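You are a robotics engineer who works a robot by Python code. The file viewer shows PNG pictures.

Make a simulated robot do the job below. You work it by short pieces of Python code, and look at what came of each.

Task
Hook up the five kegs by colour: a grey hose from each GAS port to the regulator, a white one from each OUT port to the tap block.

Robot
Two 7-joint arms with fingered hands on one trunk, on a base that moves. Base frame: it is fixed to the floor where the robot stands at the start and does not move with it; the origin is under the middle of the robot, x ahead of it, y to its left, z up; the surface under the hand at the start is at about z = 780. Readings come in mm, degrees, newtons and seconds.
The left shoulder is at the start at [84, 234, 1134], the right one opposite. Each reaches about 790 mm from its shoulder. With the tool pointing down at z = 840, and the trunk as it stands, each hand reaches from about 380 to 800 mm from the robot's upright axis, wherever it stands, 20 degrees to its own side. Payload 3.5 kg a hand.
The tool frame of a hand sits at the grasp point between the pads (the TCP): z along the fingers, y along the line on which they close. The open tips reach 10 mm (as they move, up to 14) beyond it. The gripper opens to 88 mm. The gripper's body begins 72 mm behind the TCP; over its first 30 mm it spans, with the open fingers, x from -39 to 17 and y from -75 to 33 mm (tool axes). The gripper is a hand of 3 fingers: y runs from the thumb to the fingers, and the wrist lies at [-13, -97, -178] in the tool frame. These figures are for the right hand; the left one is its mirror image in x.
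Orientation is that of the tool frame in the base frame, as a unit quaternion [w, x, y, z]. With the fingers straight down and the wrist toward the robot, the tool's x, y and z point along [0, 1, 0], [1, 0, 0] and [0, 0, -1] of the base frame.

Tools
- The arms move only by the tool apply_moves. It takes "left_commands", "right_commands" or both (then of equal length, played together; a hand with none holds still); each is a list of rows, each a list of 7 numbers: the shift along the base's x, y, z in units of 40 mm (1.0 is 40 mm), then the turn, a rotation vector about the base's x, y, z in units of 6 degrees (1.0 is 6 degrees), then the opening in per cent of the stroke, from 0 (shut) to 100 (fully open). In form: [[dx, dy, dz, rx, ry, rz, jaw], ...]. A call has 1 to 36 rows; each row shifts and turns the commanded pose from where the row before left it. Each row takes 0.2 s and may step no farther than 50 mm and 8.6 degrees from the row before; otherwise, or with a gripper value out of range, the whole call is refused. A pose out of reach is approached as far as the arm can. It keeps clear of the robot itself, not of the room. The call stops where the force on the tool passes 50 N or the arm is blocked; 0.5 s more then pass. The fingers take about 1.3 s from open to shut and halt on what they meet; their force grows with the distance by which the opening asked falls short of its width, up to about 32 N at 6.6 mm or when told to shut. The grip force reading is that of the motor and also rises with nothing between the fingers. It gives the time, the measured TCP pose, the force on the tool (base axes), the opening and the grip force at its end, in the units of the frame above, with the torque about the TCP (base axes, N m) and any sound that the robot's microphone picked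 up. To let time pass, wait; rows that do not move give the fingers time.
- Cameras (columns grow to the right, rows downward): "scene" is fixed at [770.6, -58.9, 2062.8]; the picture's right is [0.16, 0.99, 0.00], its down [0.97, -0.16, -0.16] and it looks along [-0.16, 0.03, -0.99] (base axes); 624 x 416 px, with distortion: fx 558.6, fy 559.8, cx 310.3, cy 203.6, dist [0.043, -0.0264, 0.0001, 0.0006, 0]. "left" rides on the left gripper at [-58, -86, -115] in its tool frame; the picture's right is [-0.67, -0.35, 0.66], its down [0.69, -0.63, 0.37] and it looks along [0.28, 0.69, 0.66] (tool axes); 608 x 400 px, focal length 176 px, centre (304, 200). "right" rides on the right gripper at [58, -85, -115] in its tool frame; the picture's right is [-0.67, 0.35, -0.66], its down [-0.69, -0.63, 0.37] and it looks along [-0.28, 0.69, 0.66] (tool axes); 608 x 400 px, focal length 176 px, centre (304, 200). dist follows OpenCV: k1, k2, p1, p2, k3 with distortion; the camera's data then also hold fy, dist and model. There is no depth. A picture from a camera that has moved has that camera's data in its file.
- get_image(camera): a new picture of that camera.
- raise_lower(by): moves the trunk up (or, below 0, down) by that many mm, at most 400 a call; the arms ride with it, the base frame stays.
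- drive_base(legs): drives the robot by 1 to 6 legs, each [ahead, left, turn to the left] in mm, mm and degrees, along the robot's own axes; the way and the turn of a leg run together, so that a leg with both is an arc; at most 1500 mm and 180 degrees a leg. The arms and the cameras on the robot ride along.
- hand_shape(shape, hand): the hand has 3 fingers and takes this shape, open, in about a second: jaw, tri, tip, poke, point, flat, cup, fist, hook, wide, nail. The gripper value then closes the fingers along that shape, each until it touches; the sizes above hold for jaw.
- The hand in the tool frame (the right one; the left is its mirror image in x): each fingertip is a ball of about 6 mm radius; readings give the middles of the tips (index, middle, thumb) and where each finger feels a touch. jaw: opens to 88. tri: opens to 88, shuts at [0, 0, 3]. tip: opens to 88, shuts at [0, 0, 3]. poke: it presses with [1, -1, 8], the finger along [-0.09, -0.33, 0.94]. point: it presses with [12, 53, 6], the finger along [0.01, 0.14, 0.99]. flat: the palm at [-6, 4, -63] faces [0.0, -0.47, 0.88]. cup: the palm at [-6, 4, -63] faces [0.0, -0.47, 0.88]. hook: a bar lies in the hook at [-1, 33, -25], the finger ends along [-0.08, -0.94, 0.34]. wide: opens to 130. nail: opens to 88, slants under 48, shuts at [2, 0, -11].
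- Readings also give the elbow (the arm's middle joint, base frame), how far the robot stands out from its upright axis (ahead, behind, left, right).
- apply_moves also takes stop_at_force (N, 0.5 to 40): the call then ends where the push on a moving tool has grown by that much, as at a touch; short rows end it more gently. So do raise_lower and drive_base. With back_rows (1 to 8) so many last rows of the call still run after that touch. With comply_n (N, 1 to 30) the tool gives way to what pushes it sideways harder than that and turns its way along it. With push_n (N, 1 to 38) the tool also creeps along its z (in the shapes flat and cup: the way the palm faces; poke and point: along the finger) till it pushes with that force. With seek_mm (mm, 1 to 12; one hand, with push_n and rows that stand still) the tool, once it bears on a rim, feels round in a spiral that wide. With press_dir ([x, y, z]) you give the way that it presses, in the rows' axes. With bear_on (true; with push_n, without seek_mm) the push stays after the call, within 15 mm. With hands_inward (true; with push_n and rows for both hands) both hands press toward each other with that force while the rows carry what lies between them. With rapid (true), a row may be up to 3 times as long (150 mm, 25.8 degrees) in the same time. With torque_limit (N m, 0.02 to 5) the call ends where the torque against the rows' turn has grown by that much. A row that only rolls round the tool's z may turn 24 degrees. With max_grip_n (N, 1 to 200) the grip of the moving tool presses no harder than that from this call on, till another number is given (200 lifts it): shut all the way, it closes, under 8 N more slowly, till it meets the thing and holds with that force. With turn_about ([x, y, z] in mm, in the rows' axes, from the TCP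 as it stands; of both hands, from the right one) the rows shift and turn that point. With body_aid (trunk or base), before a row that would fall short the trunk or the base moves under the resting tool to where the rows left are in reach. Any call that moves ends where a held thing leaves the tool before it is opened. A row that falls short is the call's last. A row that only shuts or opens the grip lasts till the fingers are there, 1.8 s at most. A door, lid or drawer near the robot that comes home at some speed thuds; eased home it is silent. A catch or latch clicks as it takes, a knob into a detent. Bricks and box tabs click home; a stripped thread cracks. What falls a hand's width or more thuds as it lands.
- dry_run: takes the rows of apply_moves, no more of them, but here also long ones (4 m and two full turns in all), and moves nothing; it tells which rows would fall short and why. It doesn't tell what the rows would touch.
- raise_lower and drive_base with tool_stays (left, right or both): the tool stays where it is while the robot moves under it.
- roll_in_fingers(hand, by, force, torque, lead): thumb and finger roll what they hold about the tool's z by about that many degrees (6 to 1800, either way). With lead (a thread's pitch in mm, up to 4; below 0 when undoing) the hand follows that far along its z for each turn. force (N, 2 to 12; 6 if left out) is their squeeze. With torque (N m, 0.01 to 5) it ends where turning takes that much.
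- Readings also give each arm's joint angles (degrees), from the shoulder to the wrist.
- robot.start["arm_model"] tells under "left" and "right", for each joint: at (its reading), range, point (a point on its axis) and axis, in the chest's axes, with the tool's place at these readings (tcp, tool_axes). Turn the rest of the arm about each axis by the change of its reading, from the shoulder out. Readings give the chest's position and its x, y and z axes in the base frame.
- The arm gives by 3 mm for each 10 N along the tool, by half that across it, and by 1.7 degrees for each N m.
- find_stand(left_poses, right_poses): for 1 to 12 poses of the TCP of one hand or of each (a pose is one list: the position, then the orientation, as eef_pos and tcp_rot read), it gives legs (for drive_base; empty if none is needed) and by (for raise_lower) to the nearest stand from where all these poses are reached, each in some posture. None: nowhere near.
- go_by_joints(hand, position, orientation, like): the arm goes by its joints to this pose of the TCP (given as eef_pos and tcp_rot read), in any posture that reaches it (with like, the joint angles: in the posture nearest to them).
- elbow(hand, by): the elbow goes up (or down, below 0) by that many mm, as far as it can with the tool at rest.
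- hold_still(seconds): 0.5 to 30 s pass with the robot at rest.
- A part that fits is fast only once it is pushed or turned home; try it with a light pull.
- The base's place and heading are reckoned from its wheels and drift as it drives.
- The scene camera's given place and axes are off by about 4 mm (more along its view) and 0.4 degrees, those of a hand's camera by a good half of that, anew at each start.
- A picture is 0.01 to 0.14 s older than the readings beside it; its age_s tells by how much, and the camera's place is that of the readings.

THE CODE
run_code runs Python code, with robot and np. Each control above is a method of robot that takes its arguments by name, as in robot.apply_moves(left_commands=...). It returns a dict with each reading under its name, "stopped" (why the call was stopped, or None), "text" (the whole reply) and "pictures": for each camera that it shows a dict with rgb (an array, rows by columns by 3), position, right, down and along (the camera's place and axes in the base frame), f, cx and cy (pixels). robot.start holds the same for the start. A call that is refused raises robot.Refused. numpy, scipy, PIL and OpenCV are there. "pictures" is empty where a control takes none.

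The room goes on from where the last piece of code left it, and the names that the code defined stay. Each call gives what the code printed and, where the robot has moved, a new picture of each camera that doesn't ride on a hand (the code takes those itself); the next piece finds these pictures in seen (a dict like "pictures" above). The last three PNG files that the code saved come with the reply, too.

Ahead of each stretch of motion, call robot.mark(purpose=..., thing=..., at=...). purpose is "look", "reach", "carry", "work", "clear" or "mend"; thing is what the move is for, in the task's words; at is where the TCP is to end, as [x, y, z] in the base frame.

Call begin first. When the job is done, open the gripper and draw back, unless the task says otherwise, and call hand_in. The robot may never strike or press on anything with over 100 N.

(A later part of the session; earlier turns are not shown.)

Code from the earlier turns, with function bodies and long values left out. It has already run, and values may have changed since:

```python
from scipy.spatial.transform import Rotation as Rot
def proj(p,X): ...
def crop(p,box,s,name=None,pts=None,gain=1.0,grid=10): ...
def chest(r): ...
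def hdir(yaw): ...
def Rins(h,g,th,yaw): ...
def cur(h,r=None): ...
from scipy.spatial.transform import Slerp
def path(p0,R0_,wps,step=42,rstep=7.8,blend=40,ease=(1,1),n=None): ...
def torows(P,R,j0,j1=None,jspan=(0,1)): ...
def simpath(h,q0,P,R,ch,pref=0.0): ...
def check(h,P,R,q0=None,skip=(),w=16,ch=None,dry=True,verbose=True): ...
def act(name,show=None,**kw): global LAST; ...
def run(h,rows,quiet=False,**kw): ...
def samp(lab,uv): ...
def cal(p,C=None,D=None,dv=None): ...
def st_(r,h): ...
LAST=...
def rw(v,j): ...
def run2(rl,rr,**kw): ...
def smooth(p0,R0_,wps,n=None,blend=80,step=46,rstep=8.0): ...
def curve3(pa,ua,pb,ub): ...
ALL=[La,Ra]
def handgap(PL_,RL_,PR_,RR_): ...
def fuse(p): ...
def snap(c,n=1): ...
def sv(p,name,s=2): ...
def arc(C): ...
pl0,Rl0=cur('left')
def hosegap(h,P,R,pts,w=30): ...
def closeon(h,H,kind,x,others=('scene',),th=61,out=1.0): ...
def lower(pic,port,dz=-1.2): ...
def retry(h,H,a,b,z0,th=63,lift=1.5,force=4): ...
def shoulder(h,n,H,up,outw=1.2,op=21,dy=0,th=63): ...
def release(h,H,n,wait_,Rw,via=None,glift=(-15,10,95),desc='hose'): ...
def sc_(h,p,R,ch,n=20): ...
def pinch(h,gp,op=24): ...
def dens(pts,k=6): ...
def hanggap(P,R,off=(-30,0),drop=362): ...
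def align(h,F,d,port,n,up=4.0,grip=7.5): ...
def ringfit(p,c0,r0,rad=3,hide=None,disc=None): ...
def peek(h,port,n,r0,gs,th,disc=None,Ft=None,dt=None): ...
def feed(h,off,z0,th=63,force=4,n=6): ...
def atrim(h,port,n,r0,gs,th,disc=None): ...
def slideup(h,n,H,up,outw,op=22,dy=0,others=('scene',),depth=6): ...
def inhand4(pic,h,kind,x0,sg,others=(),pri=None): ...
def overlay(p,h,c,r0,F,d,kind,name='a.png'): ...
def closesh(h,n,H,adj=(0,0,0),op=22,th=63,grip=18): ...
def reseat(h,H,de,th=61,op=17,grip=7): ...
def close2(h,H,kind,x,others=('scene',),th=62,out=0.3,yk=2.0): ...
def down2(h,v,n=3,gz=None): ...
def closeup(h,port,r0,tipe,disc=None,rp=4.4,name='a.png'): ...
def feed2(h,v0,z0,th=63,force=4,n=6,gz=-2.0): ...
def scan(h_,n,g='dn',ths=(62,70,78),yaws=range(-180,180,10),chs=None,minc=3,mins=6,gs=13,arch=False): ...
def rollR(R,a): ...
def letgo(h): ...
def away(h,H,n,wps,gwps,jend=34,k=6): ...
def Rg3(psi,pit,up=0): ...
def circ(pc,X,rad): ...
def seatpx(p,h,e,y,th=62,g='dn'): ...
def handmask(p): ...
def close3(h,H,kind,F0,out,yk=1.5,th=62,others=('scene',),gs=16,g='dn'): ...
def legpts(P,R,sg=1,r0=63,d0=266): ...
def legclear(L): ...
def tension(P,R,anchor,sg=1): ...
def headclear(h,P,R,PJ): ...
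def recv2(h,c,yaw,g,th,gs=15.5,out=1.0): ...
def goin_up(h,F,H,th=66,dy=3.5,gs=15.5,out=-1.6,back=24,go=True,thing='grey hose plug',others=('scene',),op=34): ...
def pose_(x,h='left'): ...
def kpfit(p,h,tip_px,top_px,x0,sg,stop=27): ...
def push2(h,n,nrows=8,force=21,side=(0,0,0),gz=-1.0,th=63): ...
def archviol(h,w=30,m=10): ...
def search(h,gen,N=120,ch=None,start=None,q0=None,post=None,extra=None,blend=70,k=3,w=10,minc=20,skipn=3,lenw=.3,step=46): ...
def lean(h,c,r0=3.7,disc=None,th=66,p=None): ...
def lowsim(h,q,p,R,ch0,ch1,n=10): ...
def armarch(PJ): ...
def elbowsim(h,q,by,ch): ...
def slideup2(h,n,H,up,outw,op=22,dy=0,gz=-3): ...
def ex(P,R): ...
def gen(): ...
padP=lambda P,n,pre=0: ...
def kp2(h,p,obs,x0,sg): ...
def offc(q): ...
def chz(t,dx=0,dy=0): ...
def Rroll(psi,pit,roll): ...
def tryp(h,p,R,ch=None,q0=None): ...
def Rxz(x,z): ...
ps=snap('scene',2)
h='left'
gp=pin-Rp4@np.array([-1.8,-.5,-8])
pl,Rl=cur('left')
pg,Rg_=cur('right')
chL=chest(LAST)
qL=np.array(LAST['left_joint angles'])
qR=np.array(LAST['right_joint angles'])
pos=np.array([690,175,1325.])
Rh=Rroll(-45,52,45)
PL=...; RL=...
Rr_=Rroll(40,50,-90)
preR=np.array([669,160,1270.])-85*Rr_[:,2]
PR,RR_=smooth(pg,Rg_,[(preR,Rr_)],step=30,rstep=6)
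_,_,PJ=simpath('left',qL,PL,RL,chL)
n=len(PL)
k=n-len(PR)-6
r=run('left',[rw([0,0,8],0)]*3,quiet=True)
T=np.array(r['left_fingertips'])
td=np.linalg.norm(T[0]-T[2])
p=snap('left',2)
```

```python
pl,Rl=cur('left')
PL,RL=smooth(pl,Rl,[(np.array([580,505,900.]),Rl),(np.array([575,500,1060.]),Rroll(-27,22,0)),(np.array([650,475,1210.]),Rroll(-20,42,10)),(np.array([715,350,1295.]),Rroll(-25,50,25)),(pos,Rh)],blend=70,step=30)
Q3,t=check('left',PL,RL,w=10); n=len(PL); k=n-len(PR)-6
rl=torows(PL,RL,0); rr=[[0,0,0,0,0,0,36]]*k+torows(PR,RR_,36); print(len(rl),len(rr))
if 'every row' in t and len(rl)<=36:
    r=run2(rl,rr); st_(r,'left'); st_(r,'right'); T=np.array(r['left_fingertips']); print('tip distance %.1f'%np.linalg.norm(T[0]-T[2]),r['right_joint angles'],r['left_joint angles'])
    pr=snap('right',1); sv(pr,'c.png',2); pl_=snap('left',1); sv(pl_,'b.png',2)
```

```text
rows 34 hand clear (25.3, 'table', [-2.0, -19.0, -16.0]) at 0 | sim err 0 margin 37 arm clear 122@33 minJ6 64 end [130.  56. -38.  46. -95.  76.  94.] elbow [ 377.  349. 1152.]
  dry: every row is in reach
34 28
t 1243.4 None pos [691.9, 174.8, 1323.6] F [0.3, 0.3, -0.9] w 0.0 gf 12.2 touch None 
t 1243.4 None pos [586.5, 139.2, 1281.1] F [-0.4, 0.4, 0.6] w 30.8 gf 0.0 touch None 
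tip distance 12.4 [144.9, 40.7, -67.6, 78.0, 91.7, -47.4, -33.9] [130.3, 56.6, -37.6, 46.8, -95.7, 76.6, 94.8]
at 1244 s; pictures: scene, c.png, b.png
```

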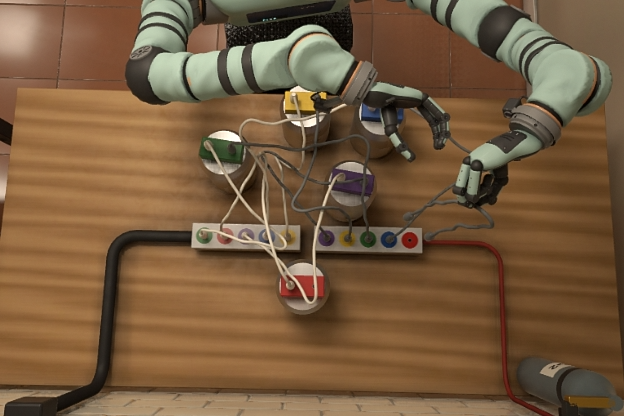

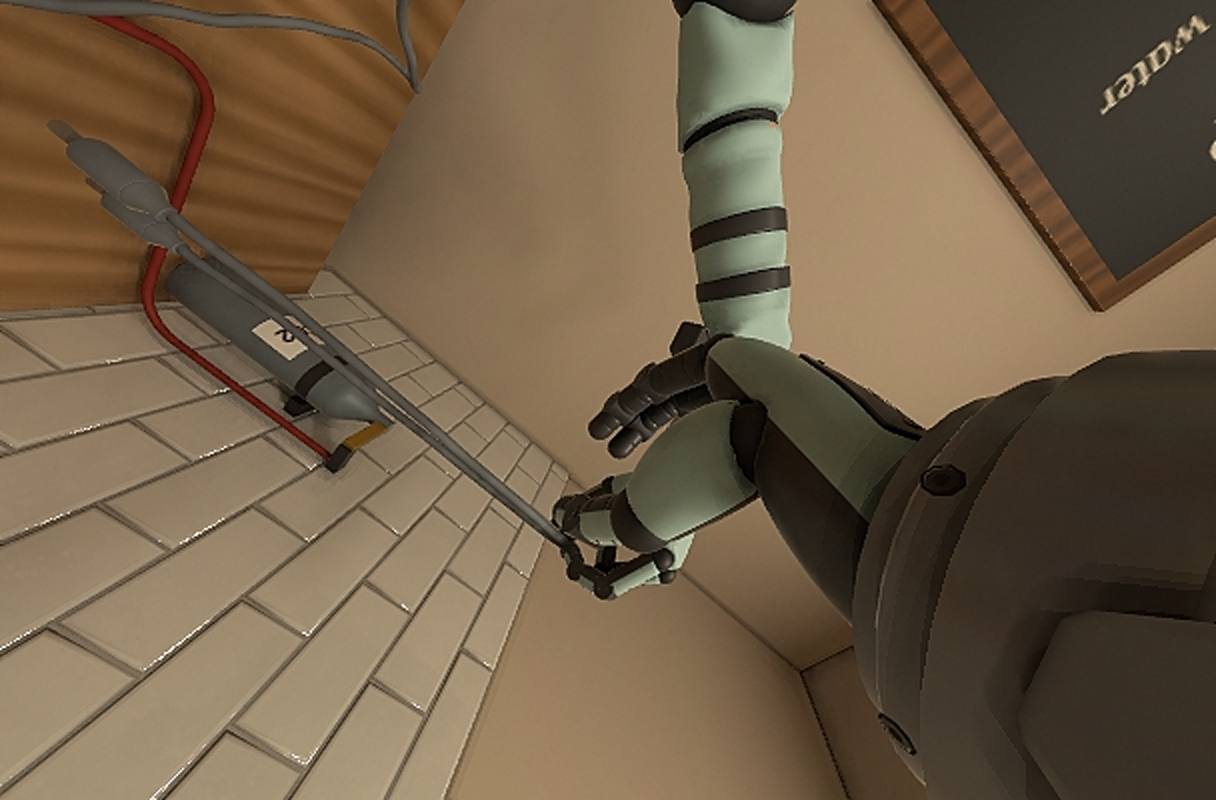

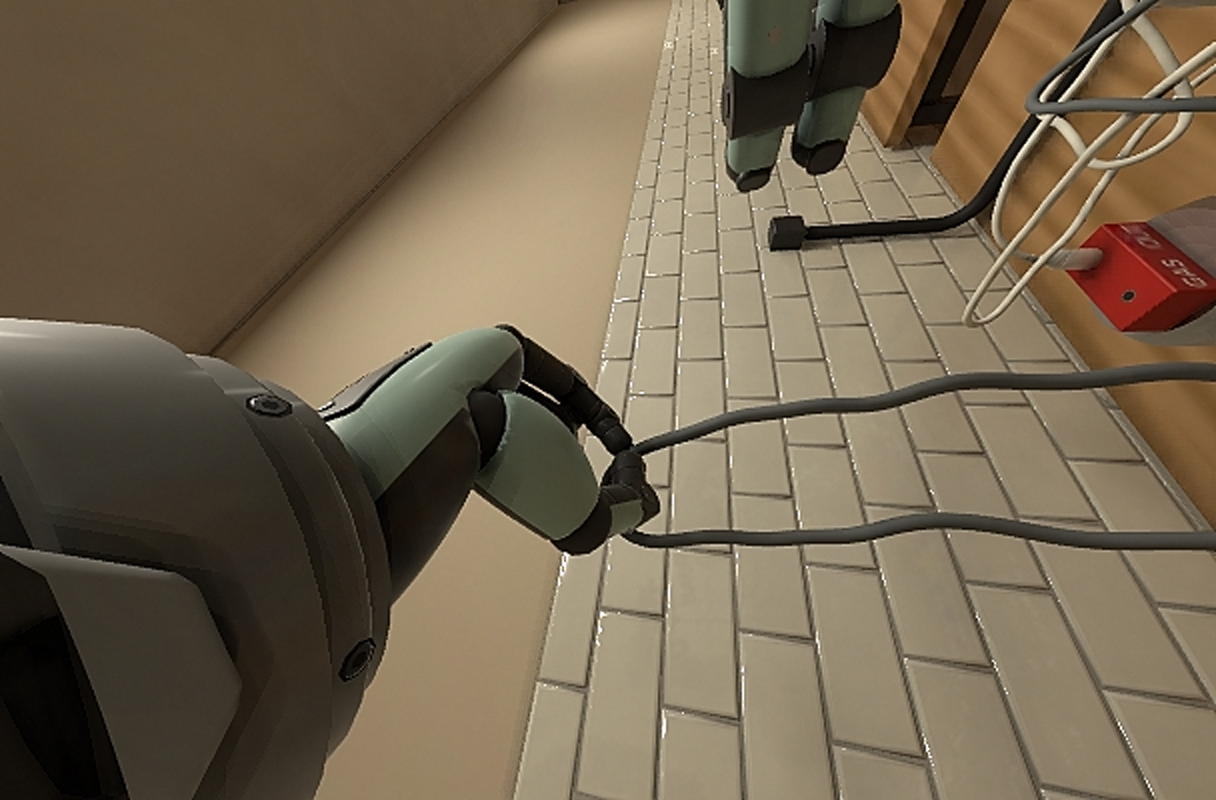

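```python
r=act('hold_still',seconds=2.0); T=np.array(r['left_fingertips']); print('tip distance %.1f'%np.linalg.norm(T[0]-T[2]),T.tolist(),r['left_touch'],r['left_grip_force'])
pl_=snap('left',1); pr=snap('right',1); ps=snap('scene',1)
crop(pl_,(290,160,480,300),6,'a.png',gain=1.6,grid=10); crop(pr,(150,150,350,310),6,'b.png',gain=1.6,grid=10); crop(ps,(390,150,520,260),9,'c.png',gain=1.5,grid=10)
```

```text
Traceback (most recent call last):
  File "code594", line 1, in <module>
    r=act('hold_still',seconds=2.0); T=np.array(r['left_fingertips']); print('tip distance %.1f'%np.linalg.norm(T[0]-T[2]),T.tolist(),r['left_touch'],r['left_grip_force'])
                                                                                                                                      ~^^^^^^^^^^^^^^
KeyError: 'left_touch'
at 1251 s; pictures: scene
```

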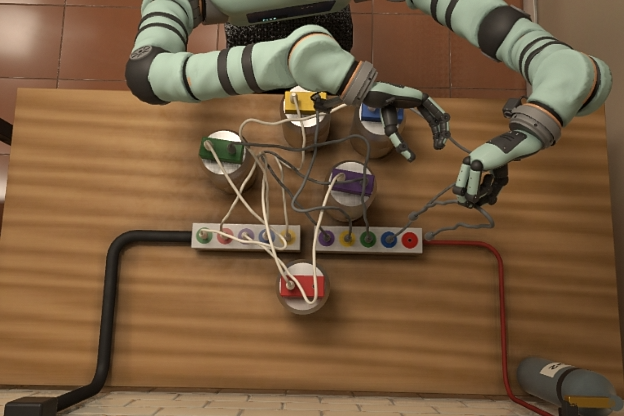

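```python
T=np.array(LAST['left_fingertips']); print('tip distance %.1f'%np.linalg.norm(T[0]-T[2]),T.tolist(),LAST['left_grip_force'])
pl_=snap('left',1); pr=snap('right',1); ps=snap('scene',1)
crop(pl_,(290,160,480,300),6,'a.png',gain=1.6,grid=10); crop(pr,(150,150,350,310),6,'b.png',gain=1.6,grid=10); crop(ps,(390,150,520,260),9,'c.png',gain=1.5,grid=10)
```

```text
tip distance 12.4 [[-2.2, 4.0, -10.4], [7.0, -2.9, -49.2], [-2.8, -8.4, -11.1]] 11.9
at 1252 s; pictures: a.png, b.png, c.png
```

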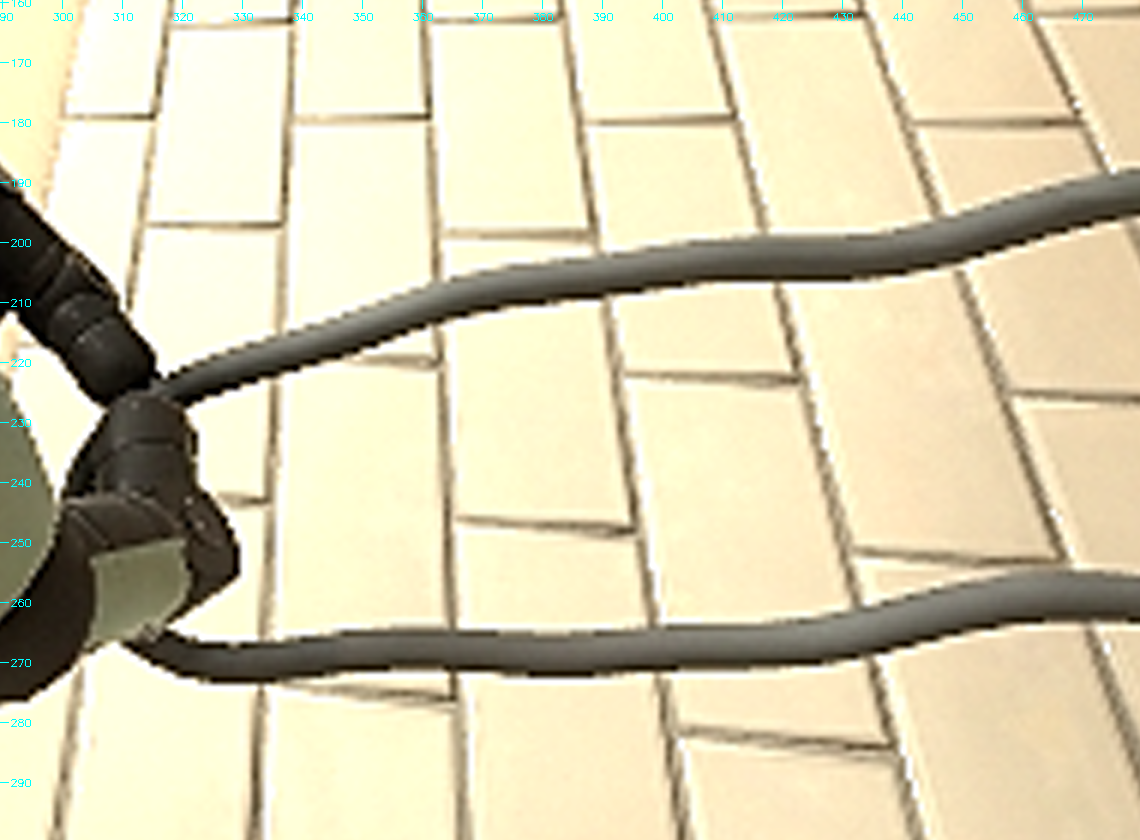

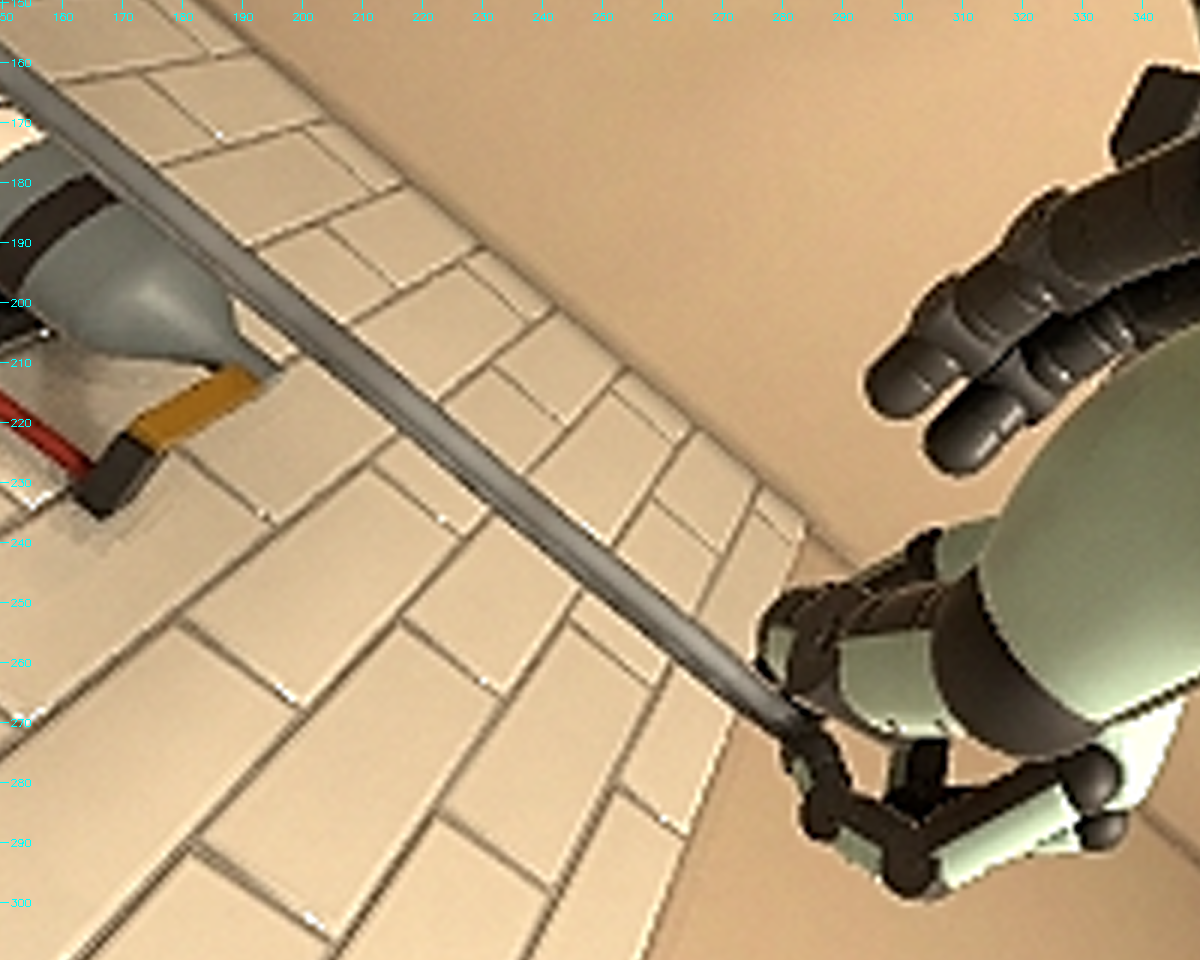

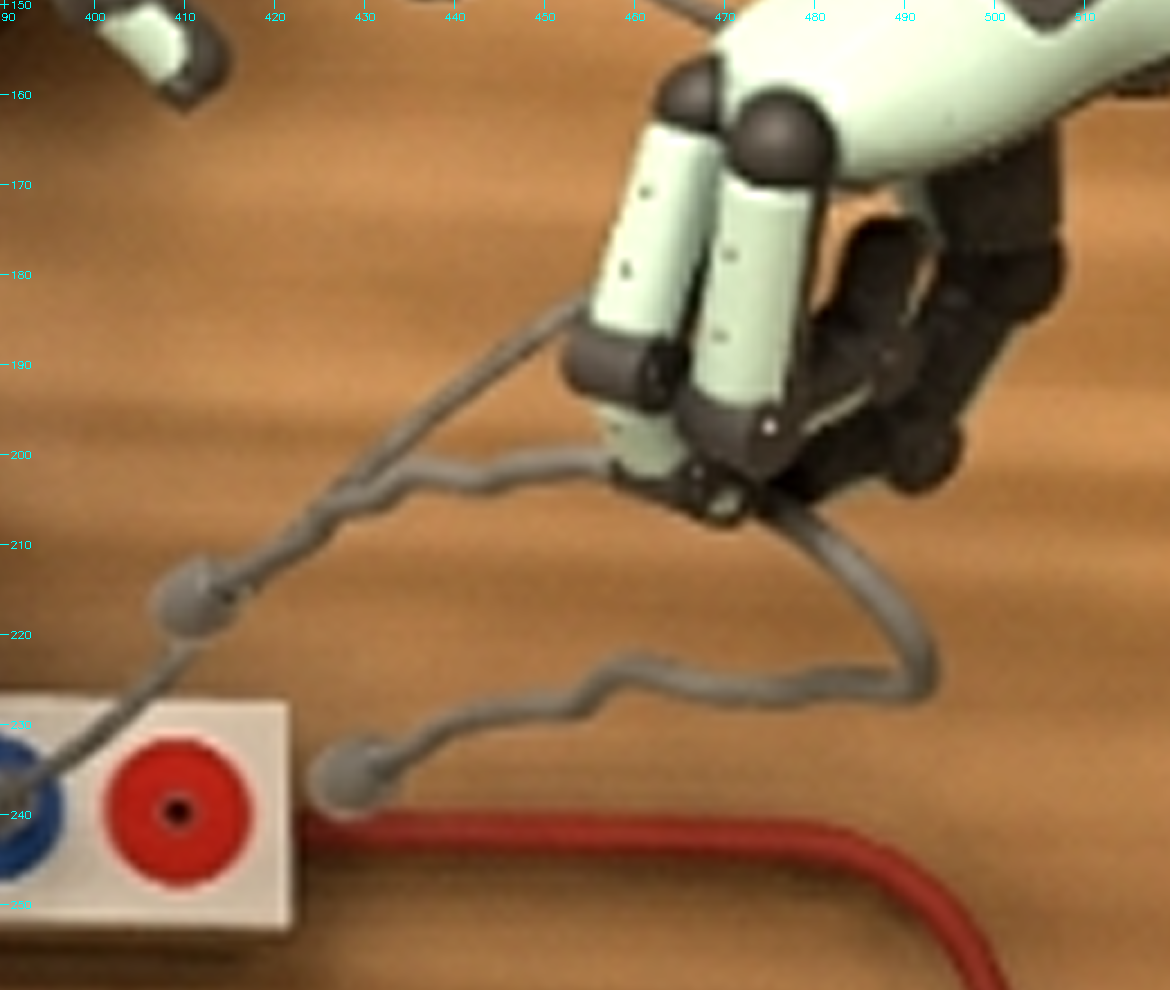

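```python
def refine(p,pts,half=7):
    pts=np.array(pts,float); t=np.gradient(pts,axis=0); t/=np.linalg.norm(t,axis=1,keepdims=True); n=np.c_[-t[:,1],t[:,0]]; s=np.arange(-half,half+.01,.2); out=[]; W=[]
    for q,nn,tt in zip(pts,n,t):
        c=np.mean([samp(p['rgb'],q+s[:,None]*nn+k*tt) for k in (-1,0,1)],0); f=c[:,0]; bg=np.r_[f[:4],f[-4:]].mean(); fg=np.percentile(f[np.abs(s)<2.5],80); w=np.clip((bg-f)/(bg-fg),0,1)
        out.append(q+nn*(w*s).sum()/w.sum()); W.append(w.sum()*.2)
    return np.array(out),np.array(W)
uL,wL=refine(pl_,[(324,222),(330,220.3),(345,216),(360,210.7),(375,207.3),(390,205.5),(405,203.3),(420,202.5),(435,202.3),(450,199),(465,194.5),(479,191.5)])
uR,wR=refine(pr,[(273,264),(265,257),(250,244.5),(235,232.3),(220,220),(205,208),(196,200),(175,183),(160,168.5),(151,160)])
N=curve3(pr,uR,pl_,uL); pL_,RL_=cur('left'); T=pL_+np.array(LAST['left_fingertips'])@RL_.T; pinL=(T[0]+T[2])/2
aN=arc(np.r_[[pinL],N[:,:3]])[1:]; print(pinL.round(1)); print(np.c_[aN,N,wL*np.linalg.norm(N[:,:3]-pl_['position'],axis=1)/176].round(1)); print(wR.round(1))
us=[(457,201),(450,201),(443,202.7),(436,202),(431,204.3),(426,206),(421,210.5),(415,215)]
print(curve3(ps,us,pl_,uL).round(1))
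uF,wF=refine(pl_,[(325,269.5),(340,269),(360,267),(385,268.5),(410,267.3),(430,265.5),(450,261),(470,259)],half=8)
usF=[(492,226),(484,225),(476,226.3),(466,225),(459,223.6),(453,227.5),(442,229.5),(433,235)]
Fa=curve3(ps,usF,pl_,uF); print(Fa.round(1))
```

```text
[ 681.8  178.8 1326.2]
[[   5.8  677.9  174.6 1314.4    7.3    5.3]
 [   7.6  676.6  173.2 1309.8    4.3    5.4]
 [  11.5  674.4  170.1 1298.4    0.1    5.8]
 [  16.   672.6  165.9 1287.1    0.2    6. ]
 [  19.9  669.2  164.2 1276.7    0.2    5.7]
 [  21.6  667.6  163.5 1266.4    0.2    5.9]
 [  23.6  666.1  162.2 1256.4    0.2    6.2]
 [  24.3  665.4  161.9 1246.8    0.3    6.7]
 [  25.3  664.4  161.7 1237.7    0.2    6.5]
 [  27.8  662.4  160.3 1228.9    0.2    7. ]
 [  31.2  659.3  158.8 1220.8    0.1    7.3]
 [  33.3  657.8  157.3 1213.1    0.1    7.4]]
[10.6  9.9  8.3  8.   8.7  8.   8.  11.2  7.3  7.3]
[[ 682.6  171.  1315.    11.2]
 [ 680.6  170.1 1310.1    9.2]
 [ 676.   168.8 1298.3    4.8]
 [ 670.7  167.5 1287.4    0.4]
 [ 668.4  164.9 1276.8    0.1]
 [ 666.5  164.5 1266.7    0.1]
 [ 665.   163.2 1256.9    0.1]
 [ 664.1  163.2 1247.5    0.1]
 [ 663.1  163.  1238.5    0. ]
 [ 661.8  160.9 1229.3    0.1]
 [ 659.3  158.8 1220.8    0.1]
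 [ 657.5  157.7 1213.4    0. ]]
[[ 714.   197.2 1313.4    0.2]
 [ 711.9  196.2 1301.     0.1]
 [ 709.5  194.2 1285.3    0.1]
 [ 708.   193.3 1266.6    0.1]
 [ 704.9  191.7 1249.4    0.1]
 [ 702.1  190.  1236.4    0.1]
 [ 698.7  186.6 1223.8    0.2]
 [ 695.9  186.1 1212.5    0.1]]
at 1252 s; pictures: none, as the robot has not moved
```

```python
G=np.array([667.5,164.0,1268.]); xR=np.array([-.155,-.083,-.984]); pg,Rg_=cur('right')
for az in (15,25,32):
    Rq=Rxz(xR,hdir(az)); pR=G-Rq@np.array([-2,-.5,0])
    P,R=path(pg,Rg_,[(pR-34*Rq[:,2],Rq),(pR,Rq)],step=20,rstep=5,blend=20); Q,t=check('right',P,R,w=30)
    print(az,'gap',handgap(np.repeat(pL_[None],len(P),0),np.repeat(RL_[None],len(P),0),P,R).round(),'near',hosegap('right',P,R,N[:,:3],w=30),'far',hosegap('right',P,R,Fa[:,:3],w=30)[-1])
```

```text
rows 6 hand clear (188.8, 'plugpO', [60.0, -89.0, -119.0]) at 6 | sim err 0 margin 26 arm clear 65@5 minJ6 45 end [141.  27. -64.  51. 102. -45. -58.] elbow [ 390. -182. 1170.]
  dry: every row is in reach
15 gap [72. 67. 58. 49. 41. 36. 34.] near [75 67 52 34 18 10 10] far 33
rows 6 hand clear (189.9, 'plugpO', [60.0, -89.0, -119.0]) at 6 | sim err 0 margin 27 arm clear 65@5 minJ6 45 end [136.  26. -54.  46. 116. -49. -77.] elbow [ 400. -182. 1152.]
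  dry: every row is in reach
25 gap [72. 67. 60. 52. 43. 37. 35.] near [75 68 52 34 17 10 10] far 37
rows 7 hand clear (192.3, 'plugpO', [60.0, -89.0, -119.0]) at 7 | sim err 0 margin 27 arm clear 62@6 minJ6 44 end [134.  23. -47.  40. 125. -55. -89.] elbow [ 403. -173. 1143.]
  dry: every row is in reach
32 gap [72. 69. 64. 59. 53. 44. 37. 35.] near [75 70 59 45 31 16 10 10] far 40
at 1252 s; pictures: scene
```

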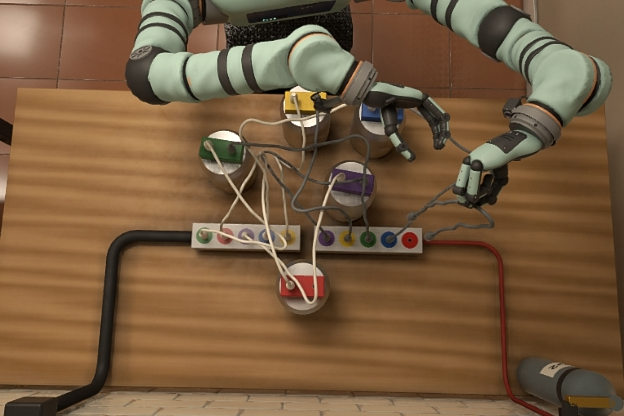

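```python
G=np.array([668.7,164.6,1275.]); xR=np.array([-.2,-.1,-.975])
Rq=Rxz(xR,hdir(24)); pR=G-Rq@np.array([-2,-.5,0])
P,R=path(pg,Rg_,[(pR-34*Rq[:,2],Rq),(pR,Rq)],step=18,rstep=5,blend=20); Q,t=check('right',P,R,w=30)
print('gap',handgap(np.repeat(pL_[None],len(P),0),np.repeat(RL_[None],len(P),0),P,R).round())
robot.mark(purpose='reach',thing='last grey hose, held by the left hand',at=[float(v) for v in pR])
r=run('right',torows(P,R,36,30,jspan=(.6,1)),quiet=True); st_(r,'right'); print((cur('right')[0]-pR).round(1),r['right_fingertips'],r['right_joint angles'])
pl_=snap('left',2); pr=snap('right',2); pg,Rg_=pr['tp'],pr['tR']
line=np.array([pg+Rg_@[x,-.5,0] for x in (-30,-20,-10,-2,10,20,30,40)])
crop(pl_,(300,160,440,260),8,'a.png',gain=1.6,grid=10,pts=proj(cal(pl_),line)); crop(pr,(230,170,350,280),9,'b.png',gain=1.8,grid=10,pts=proj(cal(pr),line))
```

```text
rows 7 hand clear (202.4, 'plugpO', [60.0, -89.0, -119.0]) at 7 | sim err 0 margin 26 arm clear 59@6 minJ6 46 end [139.  23. -54.  39. 118. -53. -77.] elbow [ 391. -165. 1162.]
  dry: every row is in reach
gap [72. 67. 60. 51. 42. 34. 29. 28.]
t 1254.3 None pos [670.4, 164.9, 1272.3] F [1.1, -0.8, -0.1] w 27.2 gf 0.0 touch None 
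[ 2.3  0.  -0.7] [[4.2, 19.0, 3.6], [-9.4, 18.7, 2.9], [-0.3, -20.0, 2.2]] [139.3, 22.9, -52.7, 39.3, 117.0, -54.1, -76.3]
at 1254 s; pictures: scene, a.png, b.png
```

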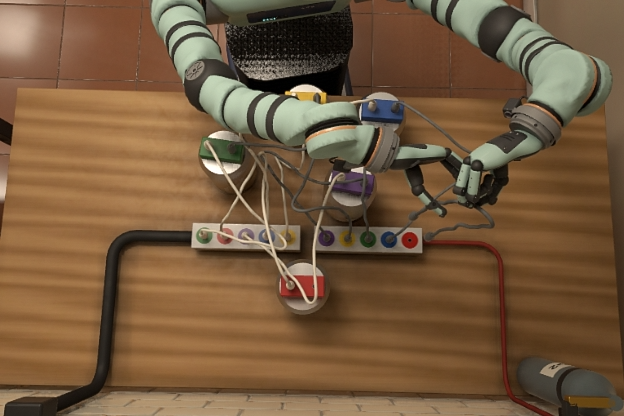

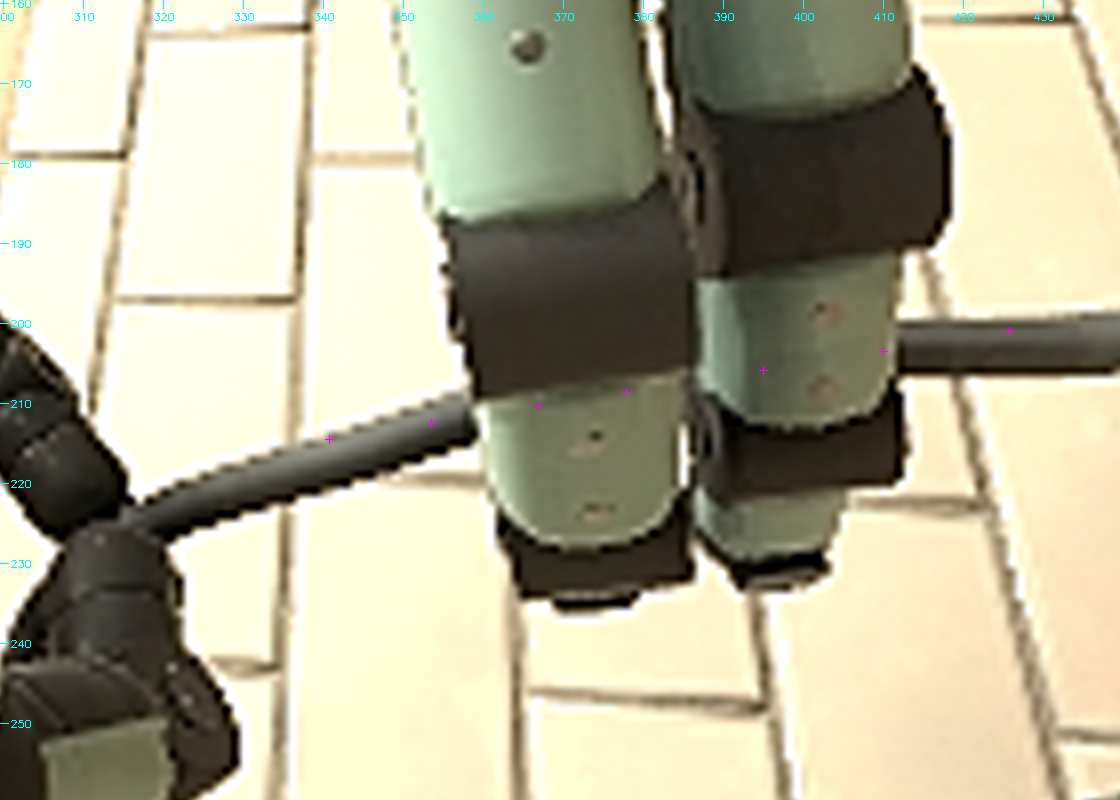

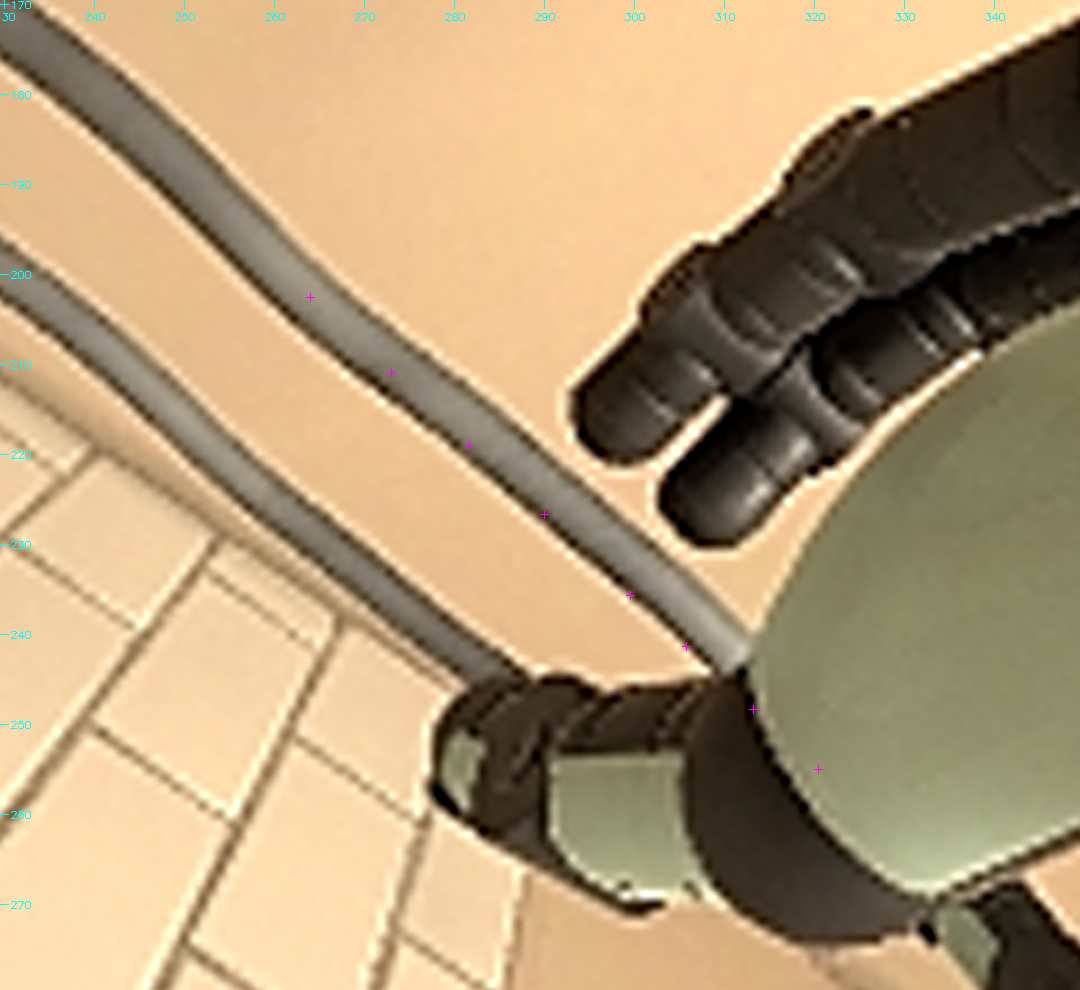

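```python
uR2=[(247,186),(256,195),(264,203),(273,210),(282,217),(291,224.5),(299,231.5),(305,237),(310,241.5)]
N2=curve3(pr,uR2,pl0 if 'pl0' in globals() and False else ALL[-5] if ALL[-5]['name']=='left' else pl_,uL[2:9]); print(ALL[-5]['name'])
print(np.c_[(N2[:,:3]-pg)@Rg_,N2[:,3]].round(1))
print(((N[2:9,:3]-pg)@Rg_).round(1))
# where the left camera sees the right fingertips, as a check of the two arms against each other
TR=pg+np.array(LAST['right_fingertips'])@Rg_.T; print(proj(cal(pl_),TR).round(1), proj(cal(pr),TR).round(1))
```

```text
left
[[-26.5   4.9  -0.5  11.8]
 [-14.9   2.   -1.3   1.5]
 [ -3.9   0.6  -2.    0.2]
 [  6.4   1.1  -1.6   0.3]
 [ 16.5   0.7  -1.3   0.2]
 [ 26.    0.8   0.2   0.1]
 [ 35.2   0.7   1.5   0. ]]
[[-26.6   3.2   0.4]
 [-14.9   0.2  -0.4]
 [ -3.8   0.2  -1.8]
 [  6.6   0.3  -1.2]
 [ 16.7  -0.2  -0.9]
 [ 26.2  -0.1   0.6]
 [ 35.3   0.3   1.7]]
[[394.2 224.2]
 [372.1 226. ]
 [375.9 201.2]] [[300.3 216.5]
 [310.2 225.8]
 [287.4 253.9]]
at 1254 s; pictures: none, as the robot has not moved
```

```python
v=-2.2*Rg_[:,2]+1.0*Rg_[:,1]
r=run('right',[rw(v,20),rw([0,0,0],14)],quiet=True); st_(r,'right'); print(((cur('right')[0]-pg)@Rg_).round(1))
r=run('right',[rw([0,0,0],0)],quiet=True,max_grip_n=10); st_(r,'right'); print(r['right_fingertips']); st_(r,'left')
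pl_=snap('left',2); pr=snap('right',2)
crop(pl_,(300,160,440,260),8,'a.png',gain=1.6,grid=10); crop(pr,(260,195,340,270),13,'b.png',gain=2.2,grid=5)
```

```text
t 1255.8 None pos [666.8, 164.1, 1274.7] F [-0.1, 1.0, -0.6] w 12.1 gf 0.0 touch None 
[-1.5  1.1 -3.5]
t 1257.0 None pos [666.6, 164.2, 1274.7] F [-0.8, 0.9, -0.4] w 0.2 gf 10.1 touch None 
[[5.1, 4.9, 3.3], [-8.9, 4.4, 5.2], [0.0, -11.2, 4.5]]
t 1257.0 None pos [692.0, 174.8, 1323.5] F [0.8, -0.9, 0.1] w 0.0 gf 11.9 touch None
at 1258 s; pictures: scene, a.png, b.png
```

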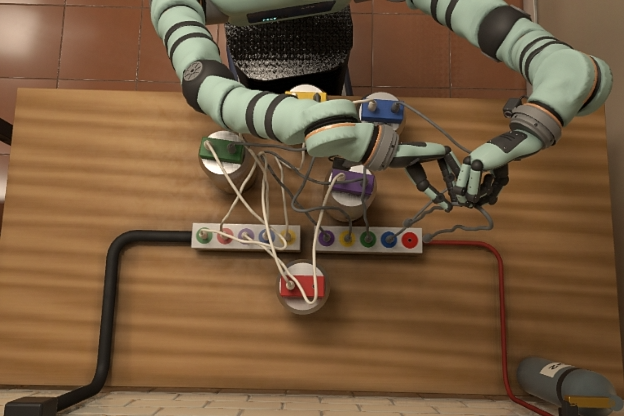

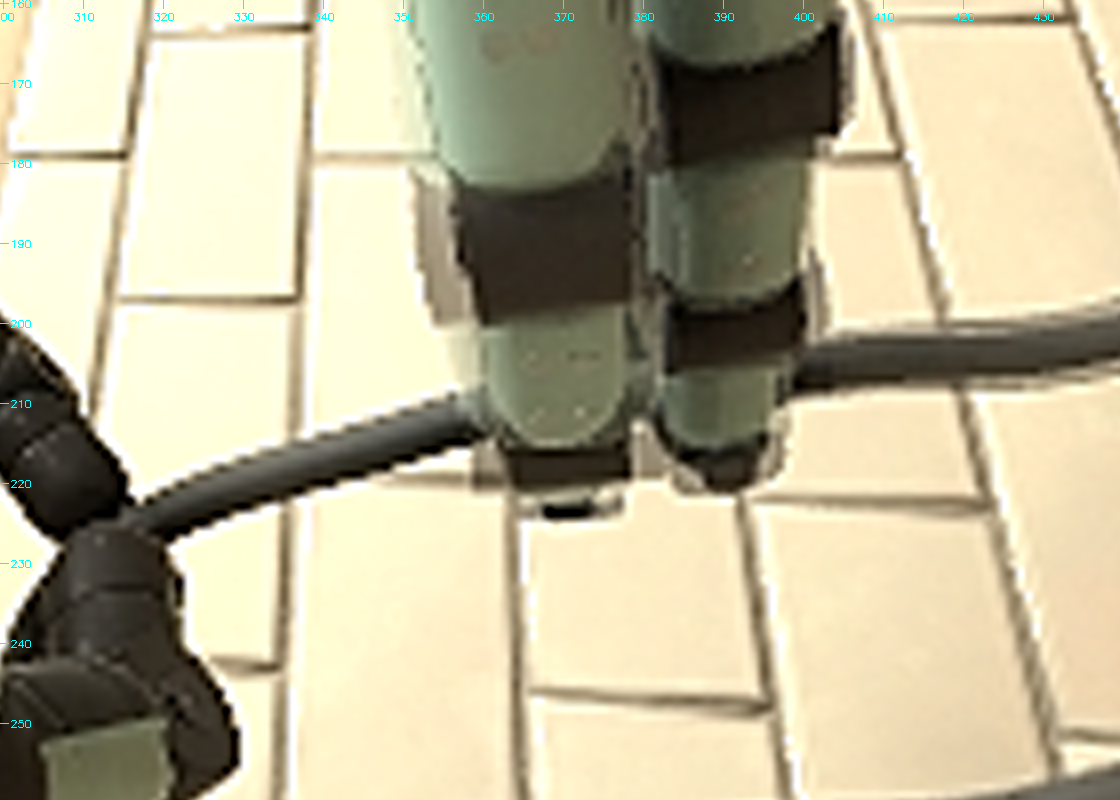

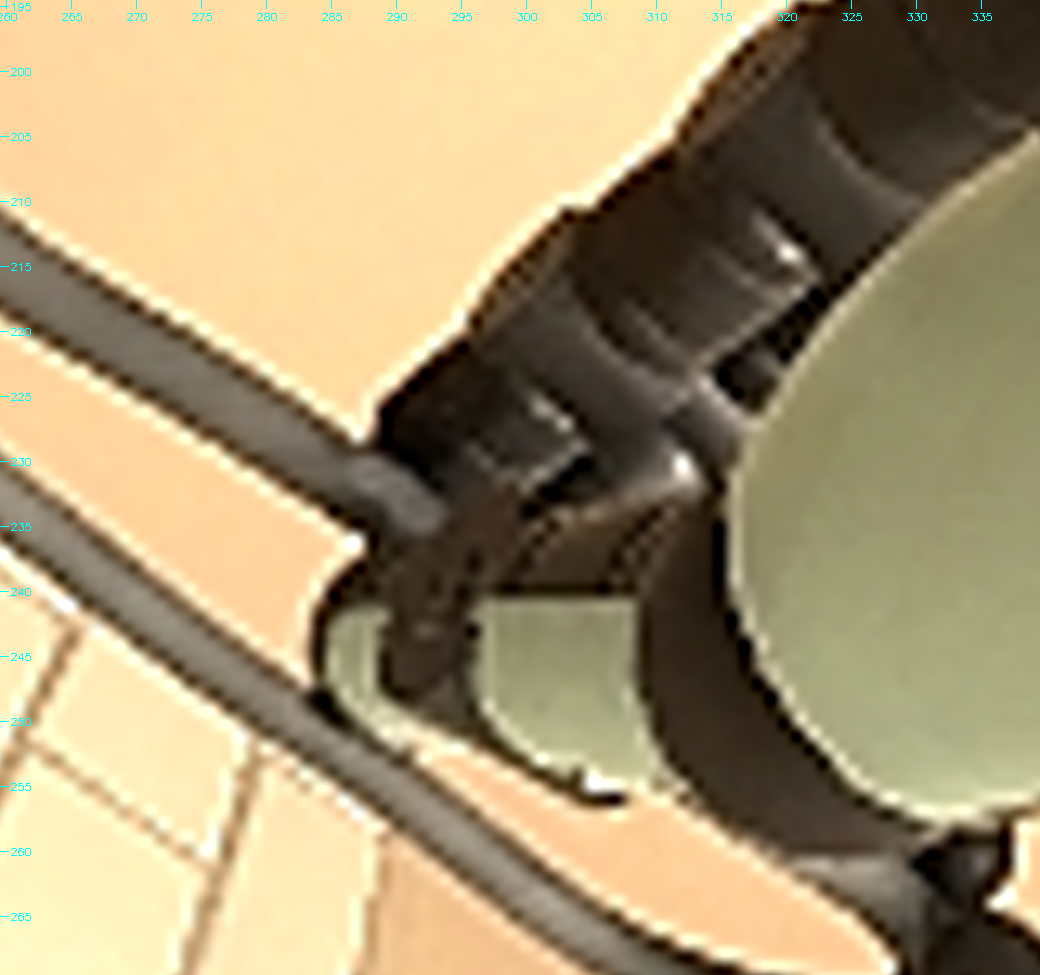

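```python
r=act('hold_still',seconds=0.6); st_(r,'right'); print(r['right_fingertips']); st_(r,'left')
pl_=snap('left',2); pr=snap('right',2); pg,Rg_=pr['tp'],pr['tR']
line=np.array([pg+Rg_@[x,-2,2] for x in (-30,-20,-10,-2,10,20,30,40)])
crop(pl_,(320,170,440,250),9,'a.png',gain=1.6,grid=10,pts=proj(cal(pl_),line)); crop(pr,(260,195,340,270),13,'b.png',gain=2.6,grid=5,pts=proj(cal(pr),line))
```

```text
t 1263.0 None pos [666.7, 164.0, 1274.3] F [-0.9, -0.5, -0.2] w 0.2 gf 10.0 touch None 
[[2.7, 4.3, 4.8], [-7.9, 5.5, 4.9], [-0.6, -9.6, 3.7]]
t 1263.0 None pos [691.8, 174.9, 1324.1] F [1.0, 0.5, 2.9] w 0.0 gf 11.9 touch None
at 1264 s; pictures: scene, a.png, b.png
```

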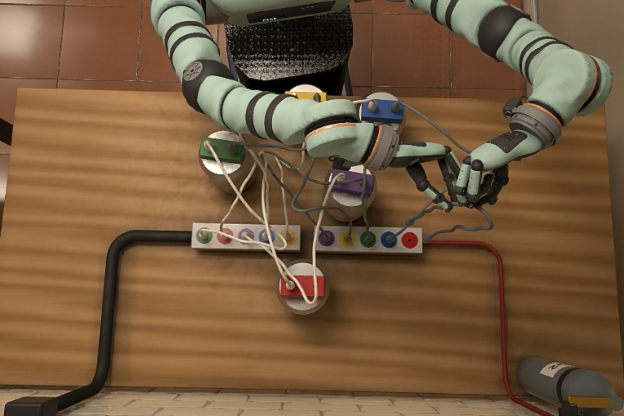

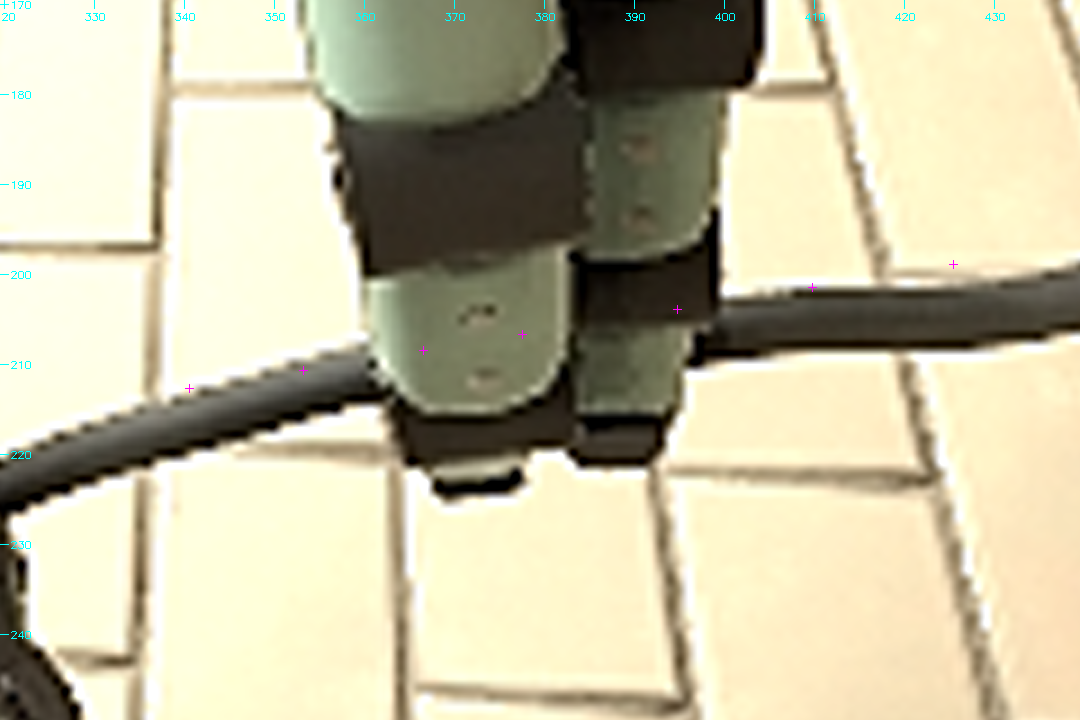

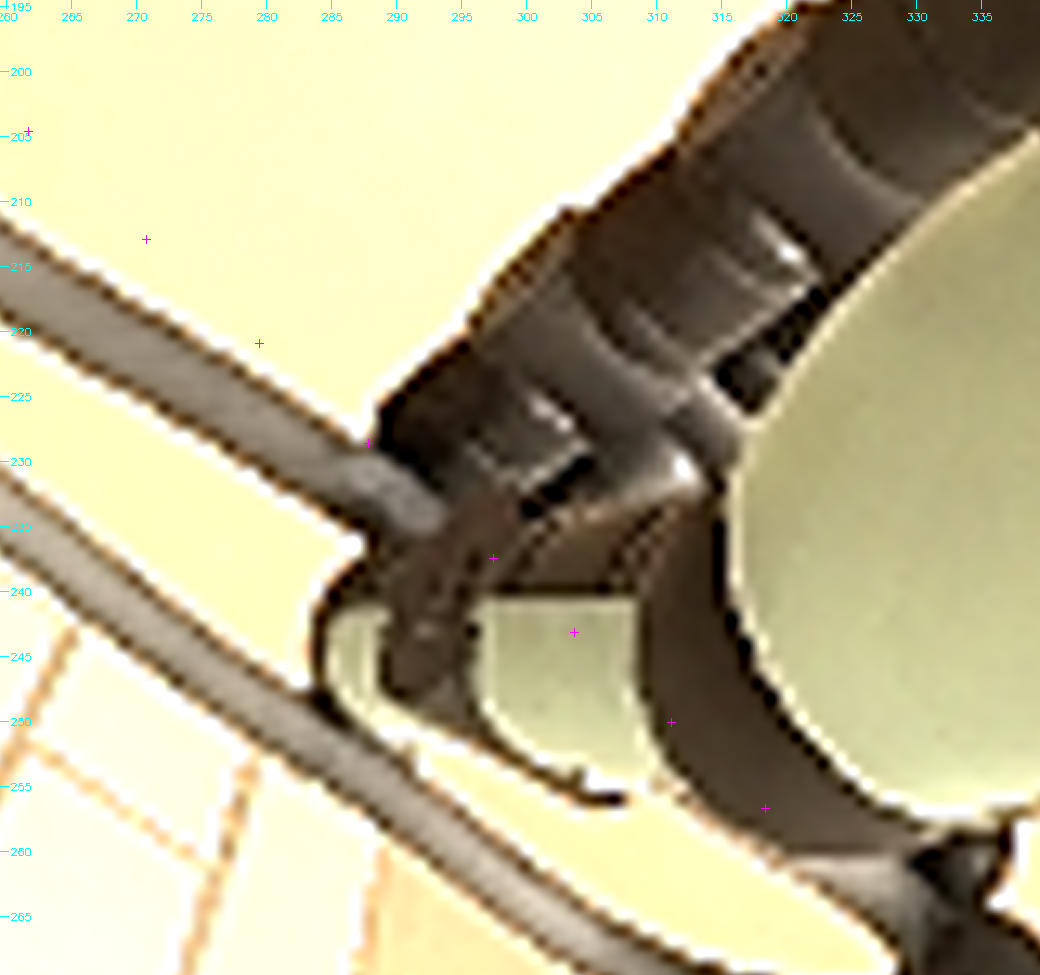

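```python
pl_=snap('left',3); pr=snap('right',3)
uL3,w3=refine(pl_,[(403,205.5),(408,205),(415,205),(423,205),(431,204),(439,202.5)],half=7)
uL4,w4=refine(pl_,[(335,218),(343,215),(350,213),(356,211.5)],half=7)
uR3=[(260,214.7),(268,219.5),(276,224.7),(284,229.7),(291,233.7),(298,238)]
N3=curve3(pr,uR3,pl_,uL3); print(np.c_[(N3[:,:3]-pg)@Rg_,N3[:,3]].round(1))
# depth of the hose at the fingers for each sideways place, from the left camera alone
uu=np.r_[uL4,uL3[:3]]; c_=np.polyfit(uu[:,0],uu[:,1],2); pc=cal(pl_)
for y in (-3.5,-2,-.5):
    zs=np.arange(-4,9,.1); e=[abs(np.polyval(c_,u[0])-u[1]) for u in proj(pc,np.array([pg+Rg_@[-2,y,z] for z in zs]))]; print(y,zs[np.argmin(e)].round(1))
r=act('hold_still',seconds=0.5); print(r['right_fingertips'],r['right_grip_force'],r['left_force'],r['right_force'])
print(proj(pc,pg+np.array(r['right_fingertips'])@Rg_.T).round(1))
```

```text
[[15.8 -3.8  5.6  0.1]
 [19.3 -4.5  5.9  0.1]
 [23.9 -4.5  6.7  0.3]
 [29.3 -5.1  7.6  0. ]
 [34.7 -5.7  8.5  0.1]
 [39.2 -4.3  7.7  5.7]]
-3.5 4.1
-2 3.4
-0.5 2.7
[[2.7, 4.3, 4.8], [-7.9, 5.5, 4.9], [-0.6, -9.6, 3.7]] 10.2 [0.8, 1.1, 2.4] [-0.7, 0.2, -0.6]
[[386.6 212.6]
 [371.5 215.8]
 [377.9 204.5]]
at 1264 s; pictures: scene
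```

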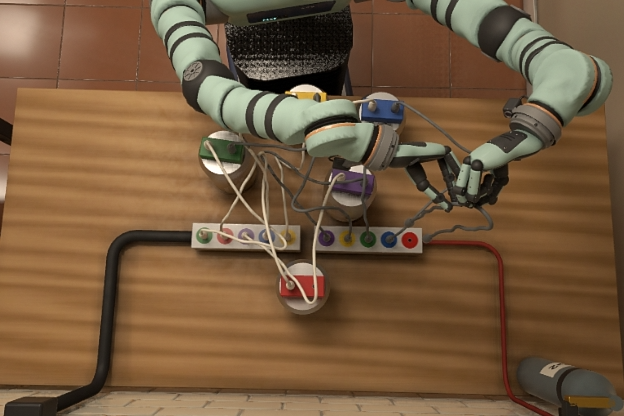

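```python
pl,Rl=cur('left'); pg,Rg_=cur('right')
Rs=Rins('left','up',66,-90); ps_=np.array([640,290,1190.])
PL,RL=smooth(pl,Rl,[(pl-45*Rl[:,2],Rl),(pl-45*Rl[:,2]+[-10,70,-10],Slerp([0,1],Rot.from_matrix([Rl,Rs]))(.3).as_matrix()),(ps_,Rs)],blend=30,step=30,rstep=7)
QL,t=check('left',PL,RL,w=30); g=handgap(PL,RL,np.repeat(pg[None],len(PL),0),np.repeat(Rg_[None],len(PL),0)); print(g.round()); print(hosegap('left',PL,RL,Fa[:,:3],w=30)); _,_,PJ=simpath('left',LAST['left_joint angles'],PL,RL,chest(LAST)); print(armarch(PJ).min().round(),10-archviol('left')(PL,RL))
```

```text
rows 24 hand clear (265.5, 'co2', [6.0, 25.0, -74.0]) at 24 | sim err 0 margin 2 arm clear 122@0 minJ6 77 end [ 126.   69.  -48.   55. -127.  117.  170.] elbow [ 350.  405. 1137.]
  dry: every row is in reach
[ 28.  28.  29.  31.  34.  40.  44.  48.  52.  59.  62.  58.  56.  57.  60.  65.  73.  81.  89.  97. 100.  99.  99.  98.  98.]
[11 11 14 20 30 46 58 58 61 67 69 68 68 67 68 70 74 79 83 88 92 94 96 97 97]
140.0 159.18737655853522
at 1264 s; pictures: scene
```

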